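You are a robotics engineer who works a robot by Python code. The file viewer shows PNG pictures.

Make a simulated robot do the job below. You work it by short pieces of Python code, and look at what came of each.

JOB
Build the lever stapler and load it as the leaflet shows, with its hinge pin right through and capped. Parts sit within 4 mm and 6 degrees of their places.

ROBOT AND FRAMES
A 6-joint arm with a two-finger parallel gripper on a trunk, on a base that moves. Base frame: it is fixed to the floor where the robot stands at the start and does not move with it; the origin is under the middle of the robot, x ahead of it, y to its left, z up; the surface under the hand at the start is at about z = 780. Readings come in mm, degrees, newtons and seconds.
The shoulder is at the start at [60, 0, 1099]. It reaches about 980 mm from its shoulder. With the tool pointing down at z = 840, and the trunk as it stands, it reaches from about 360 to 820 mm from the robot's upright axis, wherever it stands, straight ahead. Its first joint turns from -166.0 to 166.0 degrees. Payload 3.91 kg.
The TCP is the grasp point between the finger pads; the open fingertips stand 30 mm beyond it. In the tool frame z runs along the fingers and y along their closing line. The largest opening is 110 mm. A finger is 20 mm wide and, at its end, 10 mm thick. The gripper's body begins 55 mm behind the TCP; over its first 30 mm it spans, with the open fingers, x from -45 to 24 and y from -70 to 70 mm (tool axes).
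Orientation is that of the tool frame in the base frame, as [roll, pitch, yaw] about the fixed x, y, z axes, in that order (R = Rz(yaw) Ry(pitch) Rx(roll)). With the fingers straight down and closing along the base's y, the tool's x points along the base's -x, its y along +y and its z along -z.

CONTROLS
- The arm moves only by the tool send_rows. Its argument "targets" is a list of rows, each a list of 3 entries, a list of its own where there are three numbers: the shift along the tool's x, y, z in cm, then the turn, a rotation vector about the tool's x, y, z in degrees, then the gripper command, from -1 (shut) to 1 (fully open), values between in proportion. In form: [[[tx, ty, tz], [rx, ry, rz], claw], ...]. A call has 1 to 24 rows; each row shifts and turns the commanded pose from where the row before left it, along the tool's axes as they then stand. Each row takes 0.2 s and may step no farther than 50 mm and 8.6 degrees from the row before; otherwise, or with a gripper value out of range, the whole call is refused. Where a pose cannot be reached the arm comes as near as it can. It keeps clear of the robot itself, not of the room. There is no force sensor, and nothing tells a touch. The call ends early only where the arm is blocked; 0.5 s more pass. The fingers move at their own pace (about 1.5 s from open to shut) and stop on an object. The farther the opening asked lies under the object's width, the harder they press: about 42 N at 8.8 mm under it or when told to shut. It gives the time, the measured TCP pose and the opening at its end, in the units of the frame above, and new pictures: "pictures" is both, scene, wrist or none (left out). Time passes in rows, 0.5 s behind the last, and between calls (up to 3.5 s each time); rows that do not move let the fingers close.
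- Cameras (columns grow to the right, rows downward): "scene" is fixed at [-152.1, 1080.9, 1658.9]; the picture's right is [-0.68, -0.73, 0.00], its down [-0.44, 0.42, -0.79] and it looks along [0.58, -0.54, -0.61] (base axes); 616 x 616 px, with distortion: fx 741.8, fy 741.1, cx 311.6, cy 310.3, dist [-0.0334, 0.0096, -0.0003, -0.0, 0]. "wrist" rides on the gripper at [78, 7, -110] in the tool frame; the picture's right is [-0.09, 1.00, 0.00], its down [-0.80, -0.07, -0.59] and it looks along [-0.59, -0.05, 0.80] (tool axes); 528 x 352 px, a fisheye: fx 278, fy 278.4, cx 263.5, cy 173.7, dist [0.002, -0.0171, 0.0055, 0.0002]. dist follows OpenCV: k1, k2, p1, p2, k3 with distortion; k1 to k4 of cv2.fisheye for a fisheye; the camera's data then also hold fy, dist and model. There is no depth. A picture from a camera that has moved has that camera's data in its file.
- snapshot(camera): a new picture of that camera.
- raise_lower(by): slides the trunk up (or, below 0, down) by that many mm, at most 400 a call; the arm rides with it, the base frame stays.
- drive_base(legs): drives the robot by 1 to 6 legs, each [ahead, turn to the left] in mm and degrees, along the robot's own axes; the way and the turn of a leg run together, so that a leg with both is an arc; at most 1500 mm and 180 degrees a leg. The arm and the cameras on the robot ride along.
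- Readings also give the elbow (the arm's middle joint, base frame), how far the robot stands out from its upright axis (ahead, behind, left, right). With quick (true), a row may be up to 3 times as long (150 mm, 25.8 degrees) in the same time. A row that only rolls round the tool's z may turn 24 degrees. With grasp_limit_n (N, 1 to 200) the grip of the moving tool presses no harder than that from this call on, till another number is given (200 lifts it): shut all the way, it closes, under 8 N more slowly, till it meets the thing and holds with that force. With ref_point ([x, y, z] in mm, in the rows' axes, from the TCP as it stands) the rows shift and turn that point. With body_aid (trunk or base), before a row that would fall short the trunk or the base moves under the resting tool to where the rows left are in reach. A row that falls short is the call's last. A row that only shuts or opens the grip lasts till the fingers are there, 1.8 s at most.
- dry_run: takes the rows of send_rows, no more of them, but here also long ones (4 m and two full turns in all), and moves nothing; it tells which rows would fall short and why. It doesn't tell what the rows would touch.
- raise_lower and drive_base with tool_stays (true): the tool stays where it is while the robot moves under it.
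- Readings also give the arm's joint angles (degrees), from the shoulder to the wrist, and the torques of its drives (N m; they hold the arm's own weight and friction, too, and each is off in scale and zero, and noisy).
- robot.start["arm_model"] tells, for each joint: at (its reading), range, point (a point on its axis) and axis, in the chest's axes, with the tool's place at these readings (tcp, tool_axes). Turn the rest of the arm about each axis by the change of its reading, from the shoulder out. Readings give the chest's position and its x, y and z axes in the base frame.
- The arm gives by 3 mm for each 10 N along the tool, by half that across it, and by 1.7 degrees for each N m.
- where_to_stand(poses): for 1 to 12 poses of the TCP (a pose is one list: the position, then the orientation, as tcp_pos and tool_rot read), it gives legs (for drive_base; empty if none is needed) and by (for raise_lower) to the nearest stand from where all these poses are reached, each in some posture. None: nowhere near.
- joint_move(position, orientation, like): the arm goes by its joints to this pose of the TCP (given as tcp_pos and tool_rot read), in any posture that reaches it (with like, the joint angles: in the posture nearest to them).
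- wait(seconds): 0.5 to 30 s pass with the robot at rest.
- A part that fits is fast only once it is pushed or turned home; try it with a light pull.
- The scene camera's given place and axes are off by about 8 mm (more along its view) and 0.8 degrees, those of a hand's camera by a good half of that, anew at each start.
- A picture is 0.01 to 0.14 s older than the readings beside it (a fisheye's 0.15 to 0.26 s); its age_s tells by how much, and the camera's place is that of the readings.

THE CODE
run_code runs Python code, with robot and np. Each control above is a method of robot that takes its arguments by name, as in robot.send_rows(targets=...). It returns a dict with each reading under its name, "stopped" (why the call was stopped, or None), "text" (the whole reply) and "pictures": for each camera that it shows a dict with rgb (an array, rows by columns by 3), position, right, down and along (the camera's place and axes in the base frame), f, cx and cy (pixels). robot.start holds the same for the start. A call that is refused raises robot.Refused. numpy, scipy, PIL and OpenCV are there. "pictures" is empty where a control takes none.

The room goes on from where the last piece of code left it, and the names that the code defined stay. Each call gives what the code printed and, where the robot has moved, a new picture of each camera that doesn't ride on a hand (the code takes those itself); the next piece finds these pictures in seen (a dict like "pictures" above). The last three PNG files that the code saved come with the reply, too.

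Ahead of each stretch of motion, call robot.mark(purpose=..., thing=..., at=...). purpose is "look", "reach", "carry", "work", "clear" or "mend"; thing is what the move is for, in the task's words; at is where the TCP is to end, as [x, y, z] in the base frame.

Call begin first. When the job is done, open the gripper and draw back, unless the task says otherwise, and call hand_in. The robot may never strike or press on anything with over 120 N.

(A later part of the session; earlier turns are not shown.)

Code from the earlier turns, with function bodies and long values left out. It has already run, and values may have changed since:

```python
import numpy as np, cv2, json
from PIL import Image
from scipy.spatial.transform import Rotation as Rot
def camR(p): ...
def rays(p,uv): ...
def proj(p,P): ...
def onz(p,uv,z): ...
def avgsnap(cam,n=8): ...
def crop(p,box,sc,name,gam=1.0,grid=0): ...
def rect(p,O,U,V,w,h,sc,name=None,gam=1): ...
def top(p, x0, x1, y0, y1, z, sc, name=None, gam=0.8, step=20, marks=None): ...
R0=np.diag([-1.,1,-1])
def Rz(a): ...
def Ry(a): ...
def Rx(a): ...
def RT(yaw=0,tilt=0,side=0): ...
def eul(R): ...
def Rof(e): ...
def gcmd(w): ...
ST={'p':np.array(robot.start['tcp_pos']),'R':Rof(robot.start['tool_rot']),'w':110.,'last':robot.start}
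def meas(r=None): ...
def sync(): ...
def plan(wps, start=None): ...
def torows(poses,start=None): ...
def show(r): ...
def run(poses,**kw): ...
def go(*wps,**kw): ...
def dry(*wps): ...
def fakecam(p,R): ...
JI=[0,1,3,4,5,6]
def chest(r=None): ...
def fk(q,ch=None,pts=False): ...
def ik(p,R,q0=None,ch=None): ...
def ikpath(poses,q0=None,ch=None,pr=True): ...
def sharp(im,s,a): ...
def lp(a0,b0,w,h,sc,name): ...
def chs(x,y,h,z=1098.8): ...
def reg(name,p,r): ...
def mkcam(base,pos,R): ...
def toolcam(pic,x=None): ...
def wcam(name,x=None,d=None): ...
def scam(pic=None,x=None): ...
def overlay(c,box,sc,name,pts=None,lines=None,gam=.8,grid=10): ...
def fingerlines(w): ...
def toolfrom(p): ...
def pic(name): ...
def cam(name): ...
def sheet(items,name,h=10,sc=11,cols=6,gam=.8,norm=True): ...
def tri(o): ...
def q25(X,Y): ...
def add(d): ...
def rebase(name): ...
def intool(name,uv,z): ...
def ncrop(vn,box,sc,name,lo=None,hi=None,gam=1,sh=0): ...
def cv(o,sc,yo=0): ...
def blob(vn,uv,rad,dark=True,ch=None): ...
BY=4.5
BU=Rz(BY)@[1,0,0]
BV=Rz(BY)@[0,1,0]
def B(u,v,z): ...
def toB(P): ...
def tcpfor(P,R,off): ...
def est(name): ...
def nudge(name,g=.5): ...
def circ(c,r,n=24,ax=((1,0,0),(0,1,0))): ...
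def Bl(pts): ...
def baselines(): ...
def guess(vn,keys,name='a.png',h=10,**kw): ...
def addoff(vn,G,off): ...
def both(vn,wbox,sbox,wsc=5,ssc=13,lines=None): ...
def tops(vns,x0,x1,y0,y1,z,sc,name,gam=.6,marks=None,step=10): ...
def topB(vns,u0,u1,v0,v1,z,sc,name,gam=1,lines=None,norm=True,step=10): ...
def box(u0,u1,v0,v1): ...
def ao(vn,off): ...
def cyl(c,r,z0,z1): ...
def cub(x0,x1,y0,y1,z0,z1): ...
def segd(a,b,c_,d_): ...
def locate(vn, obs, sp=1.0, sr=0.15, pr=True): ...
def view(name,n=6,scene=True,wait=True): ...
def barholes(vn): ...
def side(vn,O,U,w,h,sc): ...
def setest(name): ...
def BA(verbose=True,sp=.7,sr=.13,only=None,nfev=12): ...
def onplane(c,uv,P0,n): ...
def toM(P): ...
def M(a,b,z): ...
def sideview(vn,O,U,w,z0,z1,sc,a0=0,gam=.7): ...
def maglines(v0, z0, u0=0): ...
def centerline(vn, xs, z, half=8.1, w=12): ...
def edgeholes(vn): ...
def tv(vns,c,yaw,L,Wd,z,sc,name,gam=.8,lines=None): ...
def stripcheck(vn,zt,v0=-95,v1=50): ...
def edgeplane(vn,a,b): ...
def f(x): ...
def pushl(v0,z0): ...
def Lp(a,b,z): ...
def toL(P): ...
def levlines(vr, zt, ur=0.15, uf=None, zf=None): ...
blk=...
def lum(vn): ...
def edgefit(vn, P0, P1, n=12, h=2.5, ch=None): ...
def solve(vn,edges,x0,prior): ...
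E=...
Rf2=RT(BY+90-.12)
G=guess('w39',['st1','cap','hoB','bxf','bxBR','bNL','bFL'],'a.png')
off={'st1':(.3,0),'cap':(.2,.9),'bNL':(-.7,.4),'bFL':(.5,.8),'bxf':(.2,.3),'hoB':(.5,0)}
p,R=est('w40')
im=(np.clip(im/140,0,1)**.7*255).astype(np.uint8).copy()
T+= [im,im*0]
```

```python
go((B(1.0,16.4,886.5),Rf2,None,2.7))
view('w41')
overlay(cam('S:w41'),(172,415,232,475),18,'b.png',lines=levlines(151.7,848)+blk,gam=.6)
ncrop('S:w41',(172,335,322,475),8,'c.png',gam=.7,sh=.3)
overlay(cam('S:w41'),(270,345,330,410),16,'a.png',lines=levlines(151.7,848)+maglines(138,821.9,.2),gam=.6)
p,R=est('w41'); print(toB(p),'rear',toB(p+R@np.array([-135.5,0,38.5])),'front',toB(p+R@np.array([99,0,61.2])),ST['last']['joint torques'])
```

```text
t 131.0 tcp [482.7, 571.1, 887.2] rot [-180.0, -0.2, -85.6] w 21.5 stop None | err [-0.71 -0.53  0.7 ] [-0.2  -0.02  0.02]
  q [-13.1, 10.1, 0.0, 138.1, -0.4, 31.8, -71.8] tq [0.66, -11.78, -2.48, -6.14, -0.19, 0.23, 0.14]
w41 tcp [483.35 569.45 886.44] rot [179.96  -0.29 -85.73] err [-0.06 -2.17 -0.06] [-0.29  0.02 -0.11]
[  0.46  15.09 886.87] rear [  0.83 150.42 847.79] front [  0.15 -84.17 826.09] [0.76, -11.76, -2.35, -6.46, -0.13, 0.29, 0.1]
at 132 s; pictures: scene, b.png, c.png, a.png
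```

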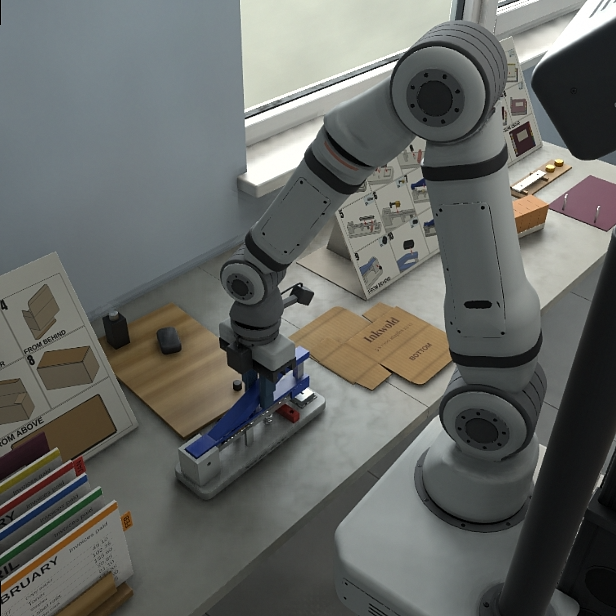

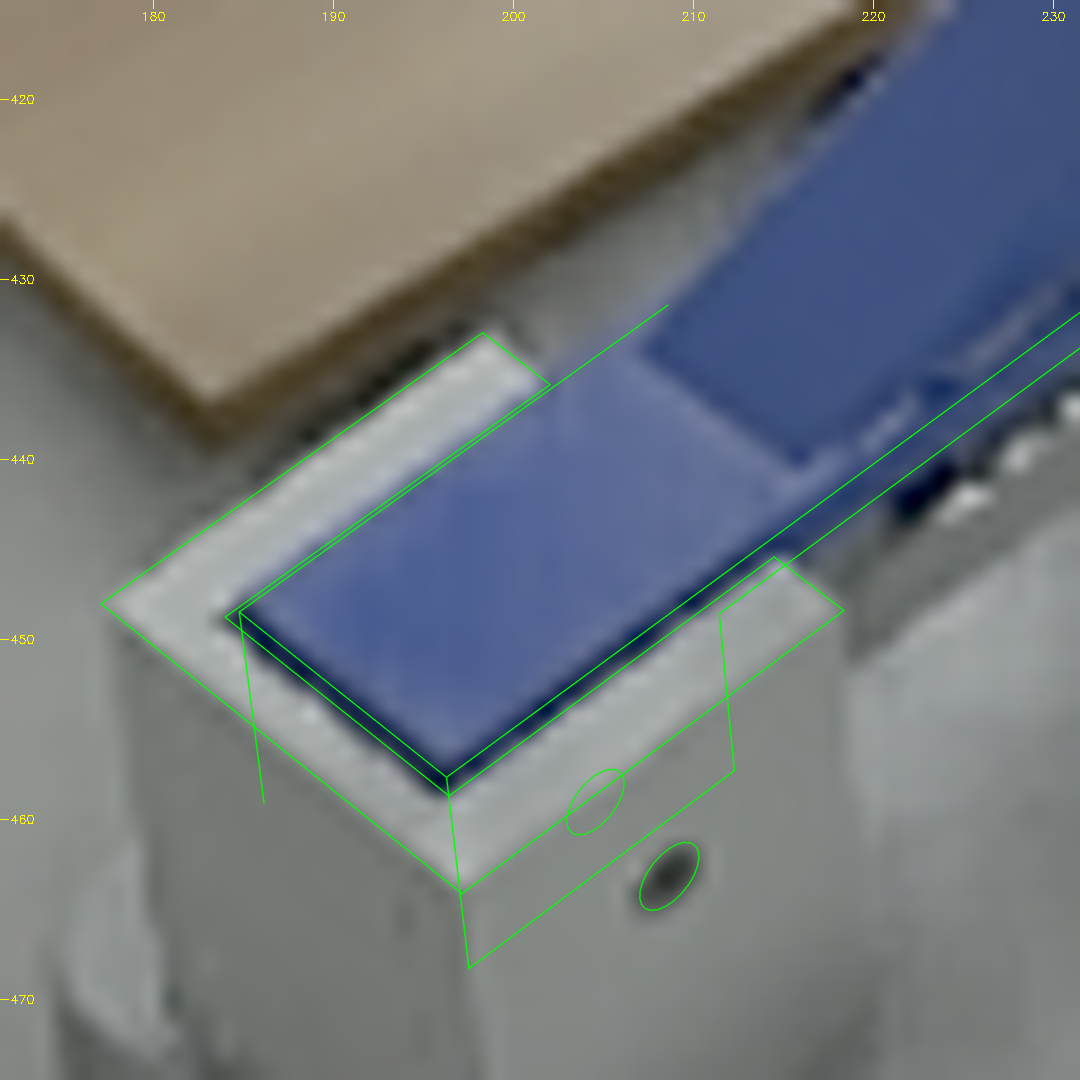

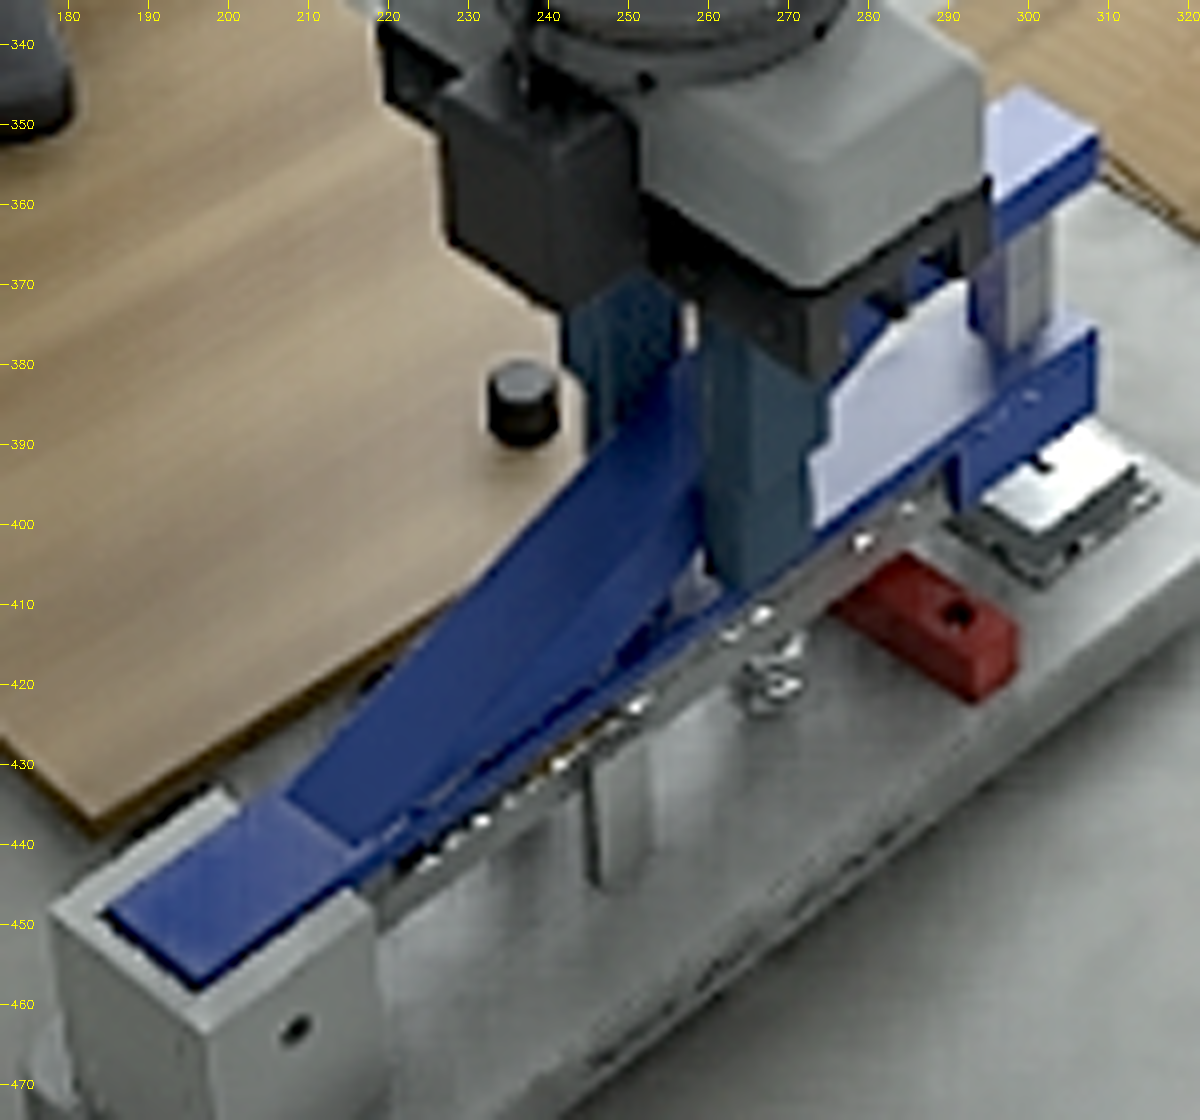

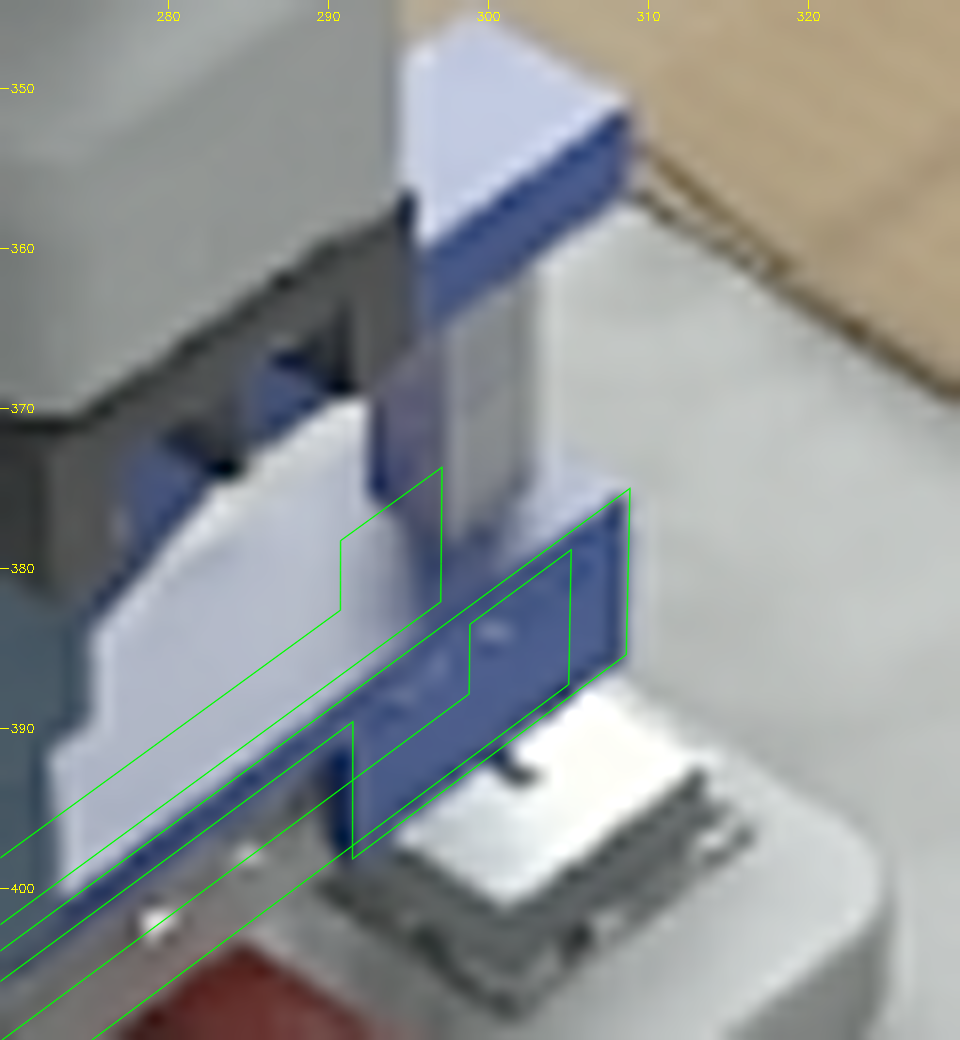

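```python
go((B(1.0,16.6,884.8),Rf2,None,2.7))
robot.mark(purpose='clear',thing='lever',at=[float(x) for x in B(1,16.6,955)])
go((None,None,42))
go((B(1,16.6,905),Rf2,42,20),(B(1,16.6,955),Rf2,42,30))
view('w42')
overlay(cam('S:w42'),(172,415,232,475),18,'b.png',lines=levlines(151.7,848)+blk,gam=.6)
overlay(cam('S:w42'),(172,335,332,495),7.5,'c.png',lines=levlines(151.7,848)[1:2],gam=.6)
crop(pic('w42'),(0,0,528,352),2.5,'a.png',.8,20)
```

```text
t 132.0 tcp [482.6, 571.1, 884.8] rot [179.9, -0.4, -85.6] w 21.5 stop None | err [-0.79 -0.73  0.  ] [-0.41  0.07  0.02]
  q [-13.3, 10.3, 0.0, 138.2, -0.8, 31.6, -71.1] tq [-0.61, -11.4, -2.52, -5.63, 0.16, 0.03, 0.1]
t 132.8 tcp [481.7, 571.0, 884.4] rot [179.7, 0.0, -85.7] w 41.5 stop None | err [-1.69 -0.83 -0.4 ] [-0.02  0.3  -0.08]
  q [-13.1, 10.5, 0.0, 138.2, 0.0, 31.6, -72.0] tq [1.02, -11.33, -2.57, -5.71, -0.07, 0.25, 0.08]
t 134.1 tcp [482.8, 573.0, 954.3] rot [179.7, 0.0, -85.7] w 41.5 stop None | err [-0.59  1.17 -0.7 ] [-0.02  0.3  -0.08]
  q [-13.2, 1.8, 0.0, 133.9, 0.0, 44.6, -71.9] tq [0.77, -8.76, -2.46, -7.34, -0.12, 0.22, 0.06]
w42 tcp [483.68 571.52 953.82] rot [179.61  -0.12 -85.74] err [ 0.28 -0.31 -1.18] [-0.15  0.38 -0.12]
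at 135 s; pictures: scene, b.png, c.png, a.png
```

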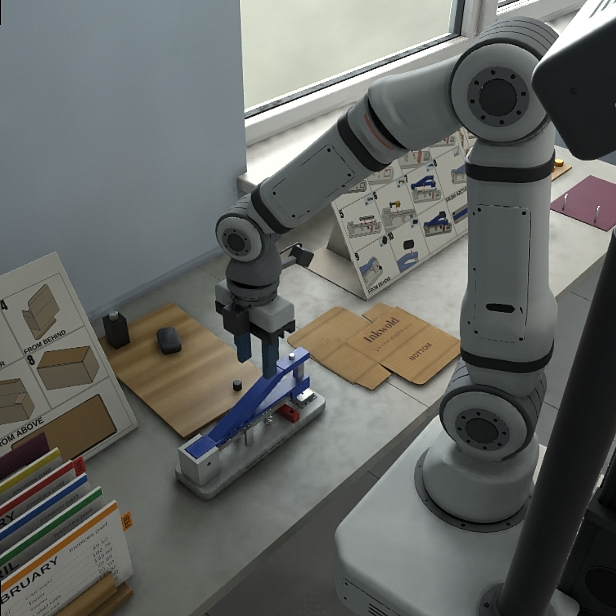

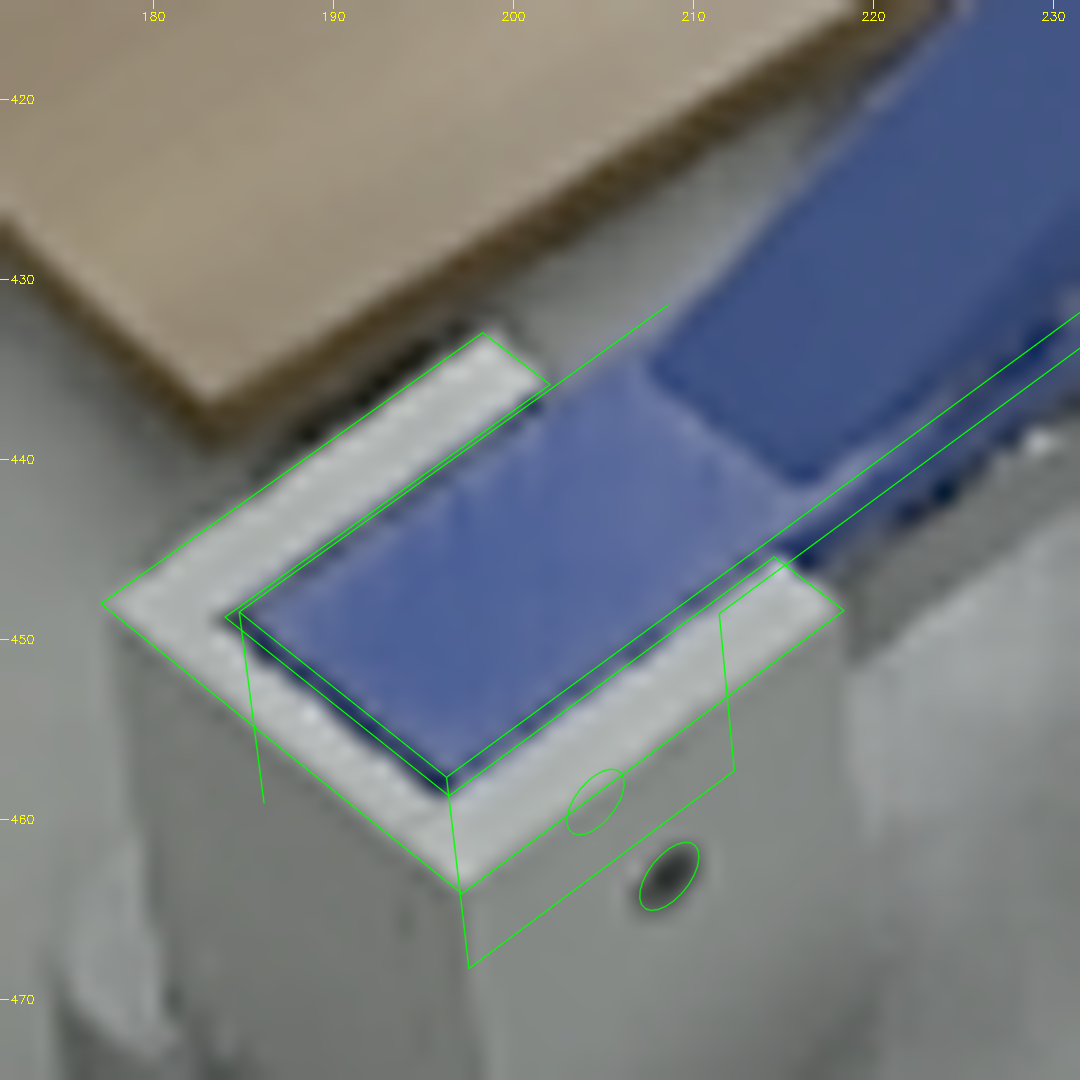

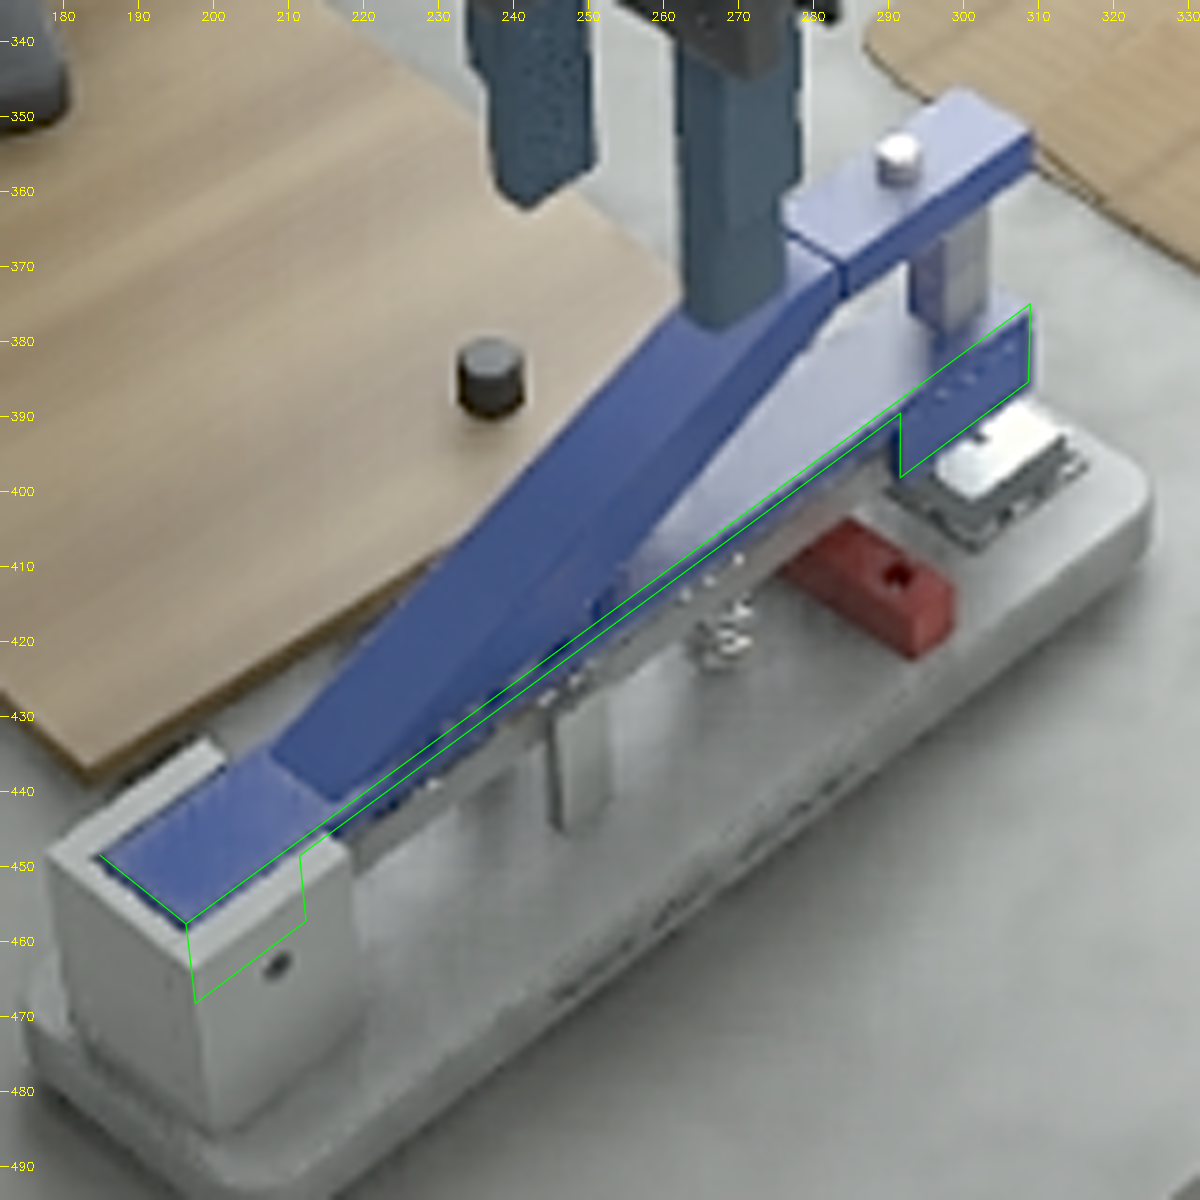

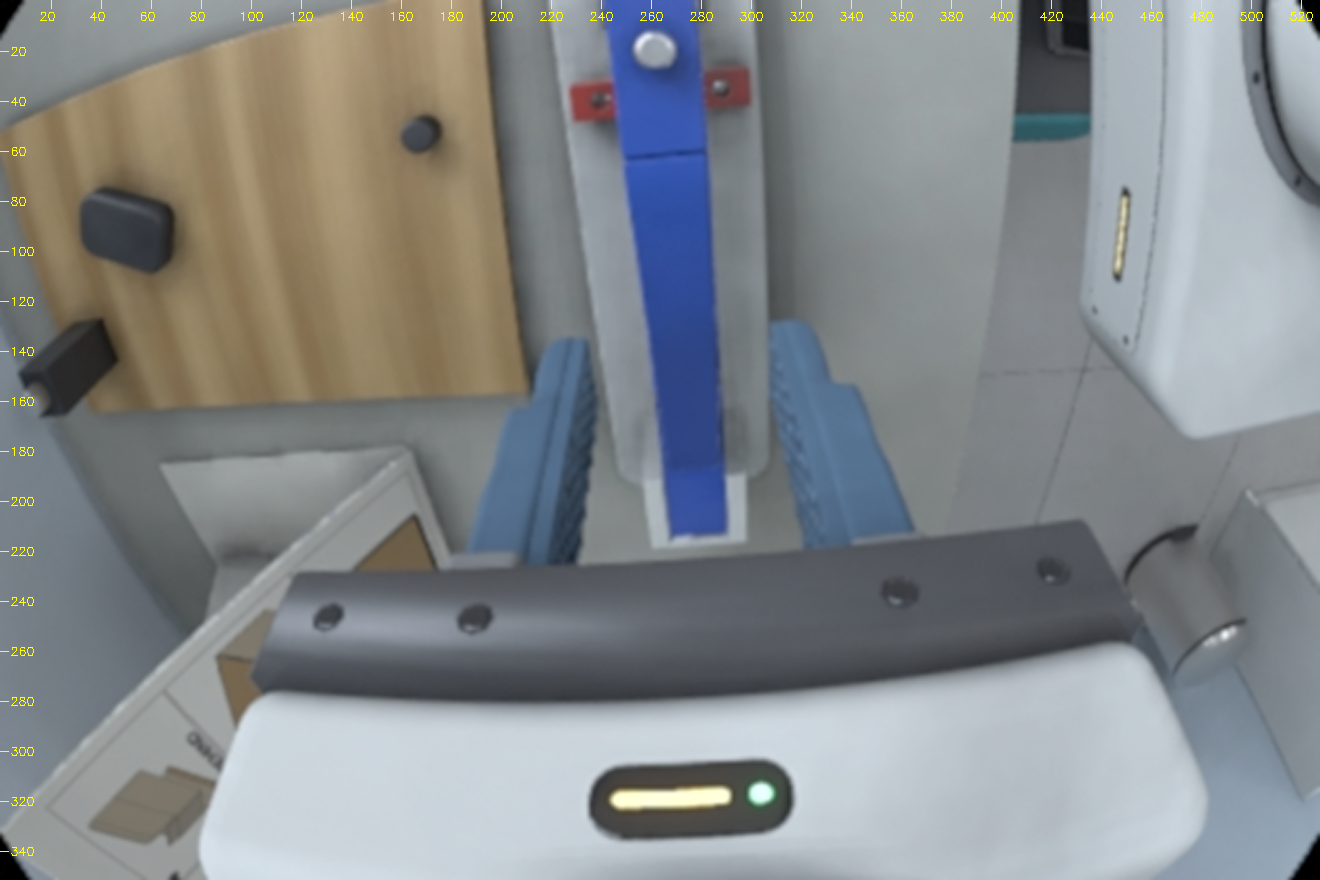

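```python
def Rins(tau,sig=0): return Rz(BY)@Rx(sig)@Ry(-tau)@R0
def iks(p,R,ch=None,seeds=None):
    out=[]
    for q0 in seeds or [[-20,10,0,130,0,40,0],[-20,10,0,130,0,-40,0],[-20,10,0,130,90,40,-90],[-20,10,0,130,-90,40,90],[10,40,0,90,0,-40,160],[10,40,0,90,0,-40,-160],[10,40,0,90,150,40,0],[10,40,0,90,-150,40,0],[10,40,0,90,90,-40,90],[10,40,0,90,-90,-40,-90]]:
        q,e=ik(p,R,q0,ch)
        if e<.5 and not any(np.abs(q-o).max()<2 for o in out): out.append(q)
    return [o[JI].round(0).astype(int).tolist() for o in out]
for th in(60,70,80,90):
    tau=90-th; t=np.radians(th)
    for sig in(0,-15,15):
        R=Rins(tau,sig)
        # head underside centre in the tool: at the finger's leading corner
        hc=np.array([-10,0,30])+np.array([np.sin(t),0,-np.cos(t)])*-0.6+np.array([np.cos(t),0,np.sin(t)])*(-3-8*np.sin(t)**4)
        for u in(-85,-21.5):
            p=B(u,138.3,832.2)-R@hc
            print(th,sig,u,p.round(0),iks(p,R))
```

```text
60 0 -85 [364. 685. 846.] []
60 0 -21.5 [427. 689. 846.] []
60 -15 -85 [364. 688. 845.] [[-64, 19, 147, -67, 36, 128], [-64, 19, 147, 113, -36, -52]]
60 -15 -21.5 [427. 693. 845.] [[-53, 21, 142, -73, 35, 122], [-53, 21, 142, 107, -35, -58]]
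60 15 -85 [364. 681. 845.] []
60 15 -21.5 [428. 686. 845.] []
70 0 -85 [368. 685. 848.] []
70 0 -21.5 [431. 690. 848.] [[-43, 15, 145, -68, 16, 113], [-43, 15, 145, 112, -16, -67]]
70 -15 -85 [368. 689. 847.] [[-58, 17, 144, -50, 33, 106], [-58, 17, 144, 130, -33, -74]]
70 -15 -21.5 [431. 694. 847.] [[-49, 20, 138, -52, 32, 98], [-49, 20, 138, 128, -32, -82]]
70 15 -85 [368. 681. 847.] []
70 15 -21.5 [432. 686. 847.] []
80 0 -85 [373. 685. 849.] [[-46, 12, 147, -28, 17, 78], [-46, 12, 147, 152, -17, -102]]
80 0 -21.5 [436. 690. 849.] [[-38, 16, 140, -22, 18, 63], [-38, 16, 140, 158, -18, -117]]
80 -15 -85 [372. 690. 849.] [[-52, 17, 140, -31, 34, 83], [-52, 17, 140, 149, -34, -97]]
80 -15 -21.5 [435. 695. 849.] [[-44, 21, 134, -32, 35, 75], [-44, 21, 134, 148, -35, -105]]
80 15 -85 [373. 681. 849.] []
80 15 -21.5 [436. 686. 849.] [[-29, 14, 146, 64, 7, -27], [-29, 14, 146, -116, -7, 153]]
90 0 -85 [378. 686. 851.] [[-40, 14, 143, 0, 24, 45]]
90 0 -21.5 [441. 691. 851.] [[-33, 18, 135, 0, 27, 38]]
90 -15 -85 [377. 690. 851.] [[-47, 19, 136, -15, 38, 65]]
90 -15 -21.5 [440. 695. 851.] [[-40, 23, 129, -16, 41, 58], [-40, 23, 129, 164, -41, -122]]
90 15 -85 [378. 681. 851.] []
90 15 -21.5 [441. 686. 851.] [[-25, 16, 140, 40, 20, -8], [-25, 16, 140, -139, -20, 172]]
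at 135 s; pictures: none, as the robot has not moved
```

```python
cp,cR=chest()
def hcof(th,sgn=-1):
    t=np.radians(th); tip=np.array([sgn*np.sin(t),0,np.cos(t)]); acr=np.array([-sgn*np.cos(t),0,np.sin(t)])
    return np.array([sgn*10,0,30])+tip*.6-acr*(3+8*np.sin(t)**4),tip
PH=np.array([818.2,619.4,842.9])
for dz in(0,-60,-120,-180):
    ch=(cp+[0,0,dz],cR); print('dz',dz)
    th=70; hc,tip=hcof(th)
    for sig in(0,10):
        R=Rins(90-th,sig)
        print(' ins',sig,[iks(B(u,138.3,832.2)-R@hc,R,ch)[:1] for u in(-100,-21.5)])
    for az in(0,30,60,90):
        R=Rz(az)@Ry(-th)@Rz(180)@R0
        assert (R@tip)[2]<-.99
        print(' pick',az,(PH-R@hc).round(0),iks(PH-R@hc,R,ch))
```

```text
dz 0
 ins 0 [[], [[-43, 15, 145, -68, 16, 113]]]
 ins 10 [[], []]
 pick 0 [803. 619. 863.] [[-12, 43, 116, -153, 51, -10], [-12, 43, 116, 27, -51, 170]]
 pick 30 [805. 612. 863.] [[1, 43, 116, 154, 51, 10], [1, 43, 116, -26, -51, -170]]
 pick 60 [810. 606. 863.] [[10, 49, 102, 106, 58, 30], [10, 49, 102, -74, -58, -150]]
 pick 90 [818. 604. 863.] [[12, 59, 77, 74, 78, 45], [12, 59, 77, -106, -78, -135]]
dz -60
 ins 0 [[], [[-43, 5, 143, -40, 23, 83]]]
 ins 10 [[], [[-38, 3, 147, -35, 11, 78]]]
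 pick 0 [803. 619. 863.] [[-12, 36, 117, -150, 45, -14], [-12, 36, 117, 30, -45, 166]]
 pick 30 [805. 612. 863.] [[1, 36, 117, 151, 45, 14], [1, 36, 117, -29, -45, -166]]
 pick 60 [810. 606. 863.] [[10, 42, 103, 102, 57, 37], [10, 42, 103, -78, -57, -143]]
 pick 90 [818. 604. 863.] [[12, 53, 78, 73, 79, 50], [12, 53, 78, -107, -79, -130]]
dz -120
 ins 0 [[[-56, -9, 145, -29, 37, 83]], [[-43, -3, 139, -27, 33, 69]]]
 ins 10 [[], [[-38, -6, 143, -17, 23, 58]]]
 pick 0 [803. 619. 863.] [[-12, 29, 116, -146, 38, -20], [-12, 29, 116, 34, -38, 160]]
 pick 30 [805. 612. 863.] [[1, 29, 116, 146, 38, 20], [1, 29, 116, -34, -38, -160]]
 pick 60 [810. 606. 863.] [[10, 36, 102, 98, 56, 45], [10, 36, 102, -82, -56, -135]]
 pick 90 [818. 604. 863.] [[12, 48, 78, 72, 81, 55], [12, 48, 78, -108, -81, -125]]
dz -180
 ins 0 [[[-56, -16, 140, -23, 48, 75]], [[-43, -8, 133, -22, 43, 62]]]
 ins 10 [[[-51, -20, 144, -18, 39, 70]], [[-38, -12, 137, -11, 34, 52]]]
 pick 0 [803. 619. 863.] [[-12, 22, 114, -139, 32, -29], [-12, 22, 114, 41, -32, 151]]
 pick 30 [805. 612. 863.] [[1, 22, 114, 139, 32, 29], [1, 22, 114, -41, -32, -151]]
 pick 60 [810. 606. 863.] [[10, 30, 100, 93, 55, 54], [10, 30, 100, -87, -55, -126]]
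 pick 90 [818. 604. 863.] [[12, 44, 76, 71, 83, 61], [12, 44, 76, -109, -83, -119]]
at 135 s; pictures: none, as the robot has not moved
```

```python
PC=np.array([583,535.3,786.4])
def leafd(P):
    # distance to the carton leaflet (slab y>=703 behind its front face)
    a=np.array([624,703,782.]); b=np.array([775,713,1050.]); P=np.atleast_2d(P); e=(b-a)/np.linalg.norm(b-a)
    n=np.array([-e[2],0,e[0]]); out=[]
    for p in P:
        s=np.clip((p-a)@e,0,np.linalg.norm(b-a)); c=a+s*e; d=p-c
        out.append(np.linalg.norm([d[0],min(d[1],0),d[2]]))
    return np.array(out)
def handpts(p,R,w=20):
    L=[(x,y,z) for x in(-45,24) for y in(-54,0,54) for z in(-55,-85,-115)]+[(85+a,3+b,-114+c) for a in(-20,22) for b in(-22,22) for c in(-35,10)]
    L+=[(45*np.cos(t),45*np.sin(t),z) for t in np.linspace(0,6.28,9)[:-1] for z in(-140,-170,-205,-245)]
    return p+np.array(L)@R.T
for dz in(0,-120):
  ch=(cp+[0,0,dz],cR); print('dz',dz)
  for th,sgn in((45,1),(50,1),(55,1),(45,-1),(60,-1),(70,-1)):
    hc,tip=hcof(th,sgn)
    for az in(90,):
        R=Rz(az)@Ry(-th)@Rz(180 if sgn<0 else 0)@R0; p=PC-R@hc
        print(' th',th,sgn,'pick',az,p.round(0),iks(p,R,ch),'minz',handpts(p,R)[:,2].min().round(0))
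    for sig in(0,20,35):
        R=Rz(BY)@Rx(sig)@Ry(90-th)@Rz(180 if sgn<0 else 0)@R0
        assert (R@tip)@BU<-.99
        p=B(45,138.3,832.2)-R@hc
        print('    place',sig,p.round(0),iks(p,R,ch),'leaf',leafd(handpts(p,R)).min().round(0),'minz',handpts(p,R)[:,2].min().round(0))
```

```text
dz 0
 th 45 1 pick 90 [583. 526. 815.] [[18, 36, 126, -115, -50, 23], [18, 36, 126, 65, 50, -157]] minz 813.0
    place 0 [547. 699. 841.] [[-18, 47, 94, 16, 83, 14], [-18, 47, 94, -164, -83, -166]] leaf 1.0 minz 848.0
    place 20 [547. 696. 841.] [[-13, 46, 98, 27, 80, -6]] leaf 17.0 minz 829.0
    place 35 [547. 694. 840.] [[-9, 47, 100, 35, 81, -22], [-9, 47, 100, -145, -81, 158]] leaf 33.0 minz 815.0
 th 50 1 pick 90 [583. 525. 814.] [[20, 38, 126, -113, -55, 20], [20, 38, 126, 67, 55, -160]] minz 799.0
    place 0 [545. 699. 843.] [[-18, 44, 97, 15, 77, 15]] leaf 10.0 minz 856.0
    place 20 [545. 695. 842.] [[-13, 43, 101, 27, 74, -7]] leaf 35.0 minz 836.0
    place 35 [546. 693. 841.] [[-9, 44, 103, 37, 76, -23], [-9, 44, 103, -143, -76, 157]] leaf 42.0 minz 821.0
 th 55 1 pick 90 [583. 523. 812.] [[22, 41, 125, -112, -59, 17], [22, 41, 125, 68, 59, -163]] minz 784.0
    place 0 [544. 699. 844.] [[-19, 41, 100, 14, 72, 15]] leaf 32.0 minz 864.0
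    place 20 [544. 694. 844.] [[-13, 40, 105, 28, 69, -7]] leaf 49.0 minz 843.0
    place 35 [544. 692. 842.] [[-9, 41, 107, 39, 70, -24], [-9, 41, 107, -141, -70, 156]] leaf 50.0 minz 827.0
 th 45 -1 pick 90 [583. 526. 815.] [[18, 36, 126, 65, 50, 23], [18, 36, 126, -115, -50, -157]] minz 822.0
    place 0 [547. 699. 841.] [[-18, 47, 94, 16, 83, -166], [-18, 47, 94, -164, -83, 14]] leaf 1.0 minz 839.0
    place 20 [547. 696. 841.] [[-13, 46, 98, -153, -80, -6]] leaf 5.0 minz 830.0
    place 35 [547. 694. 840.] [[-9, 47, 100, -145, -81, -22], [-9, 47, 100, 35, 81, 158]] leaf 9.0 minz 824.0
 th 60 -1 pick 90 [583. 522. 811.] [[23, 43, 124, 69, 64, 14], [23, 43, 124, -111, -64, -166]] minz 799.0
    place 0 [542. 699. 846.] [[-20, 38, 103, 13, 67, -164]] leaf 4.0 minz 881.0
    place 20 [542. 694. 845.] [[-13, 37, 108, -151, -63, -8]] leaf 3.0 minz 860.0
    place 35 [543. 691. 843.] [[-8, 39, 110, -139, -65, -26], [-8, 39, 110, 41, 65, 154]] leaf 11.0 minz 841.0
 th 70 -1 pick 90 [583. 520. 807.] [[25, 49, 121, 71, 73, 10], [25, 49, 121, -109, -73, -170]] minz 783.0
    place 0 [538. 698. 848.] [[-21, 33, 110, 11, 56, -161]] leaf 20.0 minz 891.0
    place 20 [538. 693. 847.] [[-14, 32, 115, -148, -52, -9], [-14, 32, 115, 32, 52, 171]] leaf 21.0 minz 869.0
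    place 35 [539. 689. 845.] [[-8, 34, 118, -133, -55, -31], [-8, 34, 118, 47, 55, 149]] leaf 31.0 minz 850.0
dz -120
 th 45 1 pick 90 [583. 526. 815.] [[18, 20, 125, 55, 59, -139], [18, 20, 125, -125, -59, 41]] minz 813.0
    place 0 [547. 699. 841.] [[-18, 36, 92, 16, 95, 18]] leaf 1.0 minz 848.0
    place 20 [547. 696. 841.] [[-13, 34, 96, 26, 91, 0]] leaf 17.0 minz 829.0
    place 35 [547. 694. 840.] [[-9, 35, 99, 34, 91, -15], [-9, 35, 99, -146, -91, 165]] leaf 33.0 minz 815.0
 th 50 1 pick 90 [583. 525. 814.] [[20, 22, 125, 58, 62, -143], [20, 22, 125, -122, -62, 37]] minz 799.0
    place 0 [545. 699. 843.] [[-18, 33, 94, 15, 90, 18]] leaf 10.0 minz 856.0
    place 20 [545. 695. 842.] [[-13, 32, 99, 26, 86, 0]] leaf 35.0 minz 836.0
    place 35 [546. 693. 841.] [[-9, 32, 102, 35, 87, -15], [-9, 32, 102, -145, -87, 165]] leaf 42.0 minz 821.0
 th 55 1 pick 90 [583. 523. 812.] [[22, 24, 125, 61, 66, -147], [22, 24, 125, -119, -66, 33]] minz 784.0
    place 0 [544. 699. 844.] [[-19, 30, 97, 13, 86, 19]] leaf 32.0 minz 864.0
    place 20 [544. 694. 844.] [[-13, 29, 102, 27, 81, 0]] leaf 49.0 minz 843.0
    place 35 [544. 692. 842.] [[-9, 29, 105, 37, 82, -16], [-9, 29, 105, -143, -82, 165]] leaf 50.0 minz 827.0
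 th 45 -1 pick 90 [583. 526. 815.] [[18, 20, 125, 55, 59, 41], [18, 20, 125, -125, -59, -139]] minz 822.0
    place 0 [547. 699. 841.] [[-18, 36, 92, 16, 95, -162]] leaf 1.0 minz 839.0
    place 20 [547. 696. 841.] [[-13, 34, 96, -154, -91, 0]] leaf 5.0 minz 830.0
    place 35 [547. 694. 840.] [[-9, 35, 99, -146, -91, -15], [-9, 35, 99, 34, 91, 165]] leaf 9.0 minz 824.0
 th 60 -1 pick 90 [583. 522. 811.] [[23, 27, 125, 63, 70, 29], [23, 27, 125, -117, -70, -151]] minz 799.0
    place 0 [542. 699. 846.] [[-20, 28, 99, 12, 81, -160]] leaf 4.0 minz 881.0
    place 20 [542. 694. 845.] [[-13, 26, 105, -153, -76, 0]] leaf 3.0 minz 860.0
    place 35 [543. 691. 843.] [[-8, 26, 108, -142, -77, -16], [-8, 26, 108, 38, 77, 164]] leaf 11.0 minz 841.0
 th 70 -1 pick 90 [583. 520. 807.] [[25, 32, 125, 67, 78, 23], [25, 32, 125, -113, -78, -157]] minz 783.0
    place 0 [538. 698. 848.] [[-21, 22, 105, 9, 71, -158]] leaf 20.0 minz 891.0
    place 20 [538. 693. 847.] [[-14, 20, 111, -153, -66, 0]] leaf 21.0 minz 869.0
    place 35 [539. 689. 845.] [[-8, 21, 115, -139, -66, -18], [-8, 21, 115, 41, 66, 162]] leaf 31.0 minz 850.0
at 135 s; pictures: none, as the robot has not moved
```

```python
def jpath(pT,RTg,qT,w,lift=0,q0=None,ch=None,maxd=45,maxa=8.3):
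    # joint-space sweep from the commanded pose to (pT,RTg), as Cartesian rows
    qa,_=ik(ST['p'],ST['R'],q0,ch); qb,e=ik(pT,RTg,qT,ch); assert e<.5
    S=np.linspace(0,1,401); F=[fk(qa+(qb-qa)*s,ch) for s in S]
    P=np.array([f[0] for f in F])+np.outer(np.sin(np.pi*S),[0,0,lift]); Rr=[f[1] for f in F]
    c=np.r_[0,np.cumsum([max(np.linalg.norm(P[i+1]-P[i])/maxd,np.degrees(np.linalg.norm(Rot.from_matrix(Rr[i].T@Rr[i+1]).as_rotvec()))/maxa) for i in range(400)])]
    n=int(np.ceil(c[-1]*1.02)); idx=[int(np.abs(c-c[-1]*k/n).argmin()) for k in range(1,n+1)]
    out=[(P[i],Rr[i],w) for i in idx]; out[-1]=(np.array(pT,float),RTg,w); return out
def Q7(q): return [q[0],q[1],0,q[2],q[3],q[4],q[5]]
th=70; t=np.radians(th); tipP=np.array([-np.sin(t),0,np.cos(t)]); acr=np.array([np.cos(t),0,np.sin(t)])
hcP=np.array([-10,0,30])+tipP*1.2-acr*5
Rp=Rz(90)@Ry(-th)@Rz(180)@R0; gp=PH-Rp@hcP; print(gp)
pre=gp+np.array([0,-32,14])
ps=jpath(pre,Rp,Q7([12,59,77,74,78,45]),32,lift=15)
for p,R,w in ps:
    H=handpts(p,R); print(p.round(0),R[:,2].round(2),R[:,0].round(2),'minz',H[:,2].min().round(0),'maxx',H[:,0].max().round(0),'leaf',leafd(H).min().round(0),'tip z',(p+R@[0,0,30])[2].round(0))
print(len(ps)); print(robot.dry_run(targets=torows(ps[:24]))['text'])
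PS=ps
```

```text
[818.2  599.63 863.76]
[493. 576. 955.] [-0.03  0.02 -1.  ] [-0.05 -1.   -0.02] minz 1008.0 maxx 553.0 leaf 198.0 tip z 925.0
[503. 581. 955.] [-0.07  0.05 -1.  ] [-0.19 -0.98 -0.04] minz 1005.0 maxx 572.0 leaf 186.0 tip z 925.0
[513. 585. 954.] [-0.1   0.08 -0.99] [-0.31 -0.95 -0.05] minz 1002.0 maxx 589.0 leaf 177.0 tip z 925.0
[524. 589. 954.] [-0.13  0.11 -0.99] [-0.44 -0.9  -0.05] minz 998.0 maxx 606.0 leaf 169.0 tip z 924.0
[535. 594. 953.] [-0.15  0.15 -0.98] [-0.55 -0.83 -0.04] minz 994.0 maxx 621.0 leaf 163.0 tip z 924.0
[547. 598. 952.] [-0.17  0.19 -0.97] [-0.65 -0.76 -0.03] minz 990.0 maxx 636.0 leaf 159.0 tip z 923.0
[559. 602. 950.] [-0.2   0.23 -0.95] [-0.75 -0.66 -0.01] minz 986.0 maxx 651.0 leaf 155.0 tip z 922.0
[571. 605. 948.] [-0.21  0.27 -0.94] [-0.83 -0.56  0.03] minz 980.0 maxx 667.0 leaf 144.0 tip z 920.0
[584. 609. 946.] [-0.23  0.32 -0.92] [-0.89 -0.46  0.06] minz 973.0 maxx 682.0 leaf 133.0 tip z 919.0
[598. 612. 944.] [-0.24  0.36 -0.9 ] [-0.93 -0.35  0.11] minz 966.0 maxx 699.0 leaf 115.0 tip z 917.0
[612. 614. 941.] [-0.25  0.41 -0.88] [-0.96 -0.24  0.16] minz 958.0 maxx 715.0 leaf 99.0 tip z 915.0
[626. 616. 938.] [-0.25  0.45 -0.85] [-0.97 -0.13  0.22] minz 950.0 maxx 731.0 leaf 87.0 tip z 913.0
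[641. 617. 935.] [-0.25  0.5  -0.83] [-0.96 -0.02  0.28] minz 941.0 maxx 746.0 leaf 80.0 tip z 910.0
[656. 618. 931.] [-0.25  0.55 -0.8 ] [-0.93  0.08  0.35] minz 933.0 maxx 759.0 leaf 82.0 tip z 907.0
[671. 618. 927.] [-0.24  0.6  -0.76] [-0.89  0.18  0.42] minz 924.0 maxx 771.0 leaf 92.0 tip z 904.0
[687. 617. 923.] [-0.23  0.65 -0.73] [-0.83  0.26  0.49] minz 915.0 maxx 786.0 leaf 91.0 tip z 901.0
[703. 615. 918.] [-0.21  0.69 -0.69] [-0.76  0.33  0.56] minz 906.0 maxx 800.0 leaf 92.0 tip z 898.0
[720. 612. 913.] [-0.19  0.74 -0.65] [-0.67  0.38  0.64] minz 898.0 maxx 812.0 leaf 101.0 tip z 894.0
[736. 608. 908.] [-0.17  0.78 -0.6 ] [-0.57  0.42  0.7 ] minz 890.0 maxx 825.0 leaf 116.0 tip z 890.0
[753. 603. 903.] [-0.14  0.82 -0.56] [-0.47  0.44  0.77] minz 882.0 maxx 838.0 leaf 136.0 tip z 886.0
[770. 596. 897.] [-0.11  0.85 -0.51] [-0.35  0.44  0.82] minz 874.0 maxx 849.0 leaf 151.0 tip z 882.0
[787. 588. 890.] [-0.08  0.89 -0.45] [-0.23  0.43  0.87] minz 867.0 maxx 858.0 leaf 169.0 tip z 877.0
[802. 579. 884.] [-0.04  0.92 -0.4 ] [-0.12  0.39  0.91] minz 860.0 maxx 866.0 leaf 180.0 tip z 872.0
[818. 568. 878.] [ 0.    0.94 -0.34] [0.   0.34 0.94] minz 854.0 maxx 872.0 leaf 193.0 tip z 867.0
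24
every row is in reach
at 135 s; pictures: scene
```

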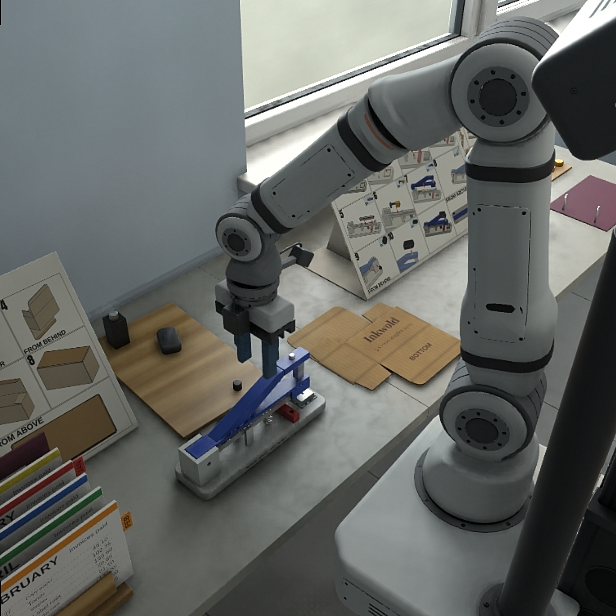

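```python
ncrop('S',(220,140,320,220),10,'a.png')
sc=cam('S')
for X in(905,915,925):
    bk=onplane(sc,(238,175),np.array([X,0,0]),np.array([1.,0,0]))[0]
    print(bk,onz(sc,[(257,187),(300,166),(400,116)],bk[2]))
print(onz(sc,[(100,317),(200,265),(320,205)],780.3))
p,R,P=fk(ik(gp,Rp,Q7([12,59,77,74,78,45]))[0],pts=True); print(P)
```

```text
[905.   265.73 963.4 ] [[ 842.39  269.37  963.4 ]
 [ 852.85  147.4   963.4 ]
 [ 886.92 -197.42  963.4 ]]
[915.   258.03 956.86] [[ 851.8   261.7   956.86]
 [ 862.36  138.58  956.86]
 [ 896.74 -209.53  956.86]]
[925.   250.33 950.32] [[ 861.2   254.04  950.32]
 [ 871.86  129.75  950.32]
 [ 906.57 -221.64  950.32]]
[[911.12 602.96 780.3 ]
 [925.93 359.23 780.3 ]
 [940.64   0.47 780.3 ]]
[[ 174.02  445.74  840.  ]
 [ 174.02  445.74 1000.  ]
 [ 535.22  424.04 1174.55]
 [ 644.24  417.43 1115.33]
 [ 818.21  406.98  933.85]
 [ 818.2   472.76  909.92]]
at 135 s; pictures: a.png
```

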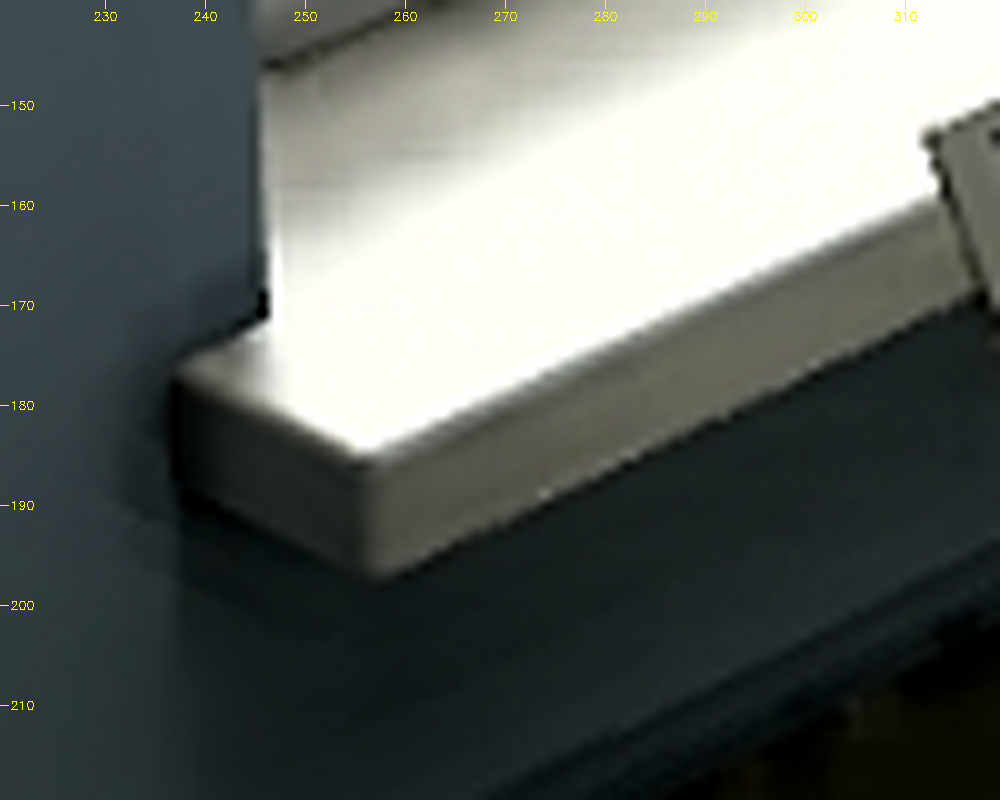

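```python
robot.mark(purpose='reach',thing='hinge pin',at=[float(x) for x in gp])
run(PS)
view('w43')
crop(pic('w43'),(0,0,528,352),2.5,'a.png',.8,20)
G=guess('w43',['pinh','hoA','hoB','hoC','hoD','hoE','hoG','bxf','bxBR','bFL','cnotch','cflap'],'b.png',h=14,sc=9)
ncrop('S:w43',(85,270,175,360),11,'c.png',gam=.7,sh=.3)
```

```text
t 139.8 tcp [819.1, 569.1, 877.9] rot [-179.7, -70.2, 89.8] w 31.6 stop None | err [0.9  1.47 0.14] [0.2  0.1  0.08]
  q [15.4, 58.0, 0.0, 76.5, 71.3, 80.5, 46.1] tq [1.54, -26.85, -2.41, -7.59, 0.55, 1.1, 0.15]
w43 tcp [818.58 567.79 876.5 ] rot [-179.68  -70.2    89.78] err [ 0.38  0.16 -1.26] [0.2  0.11 0.08]
at 140 s; pictures: scene, a.png, b.png, c.png
```

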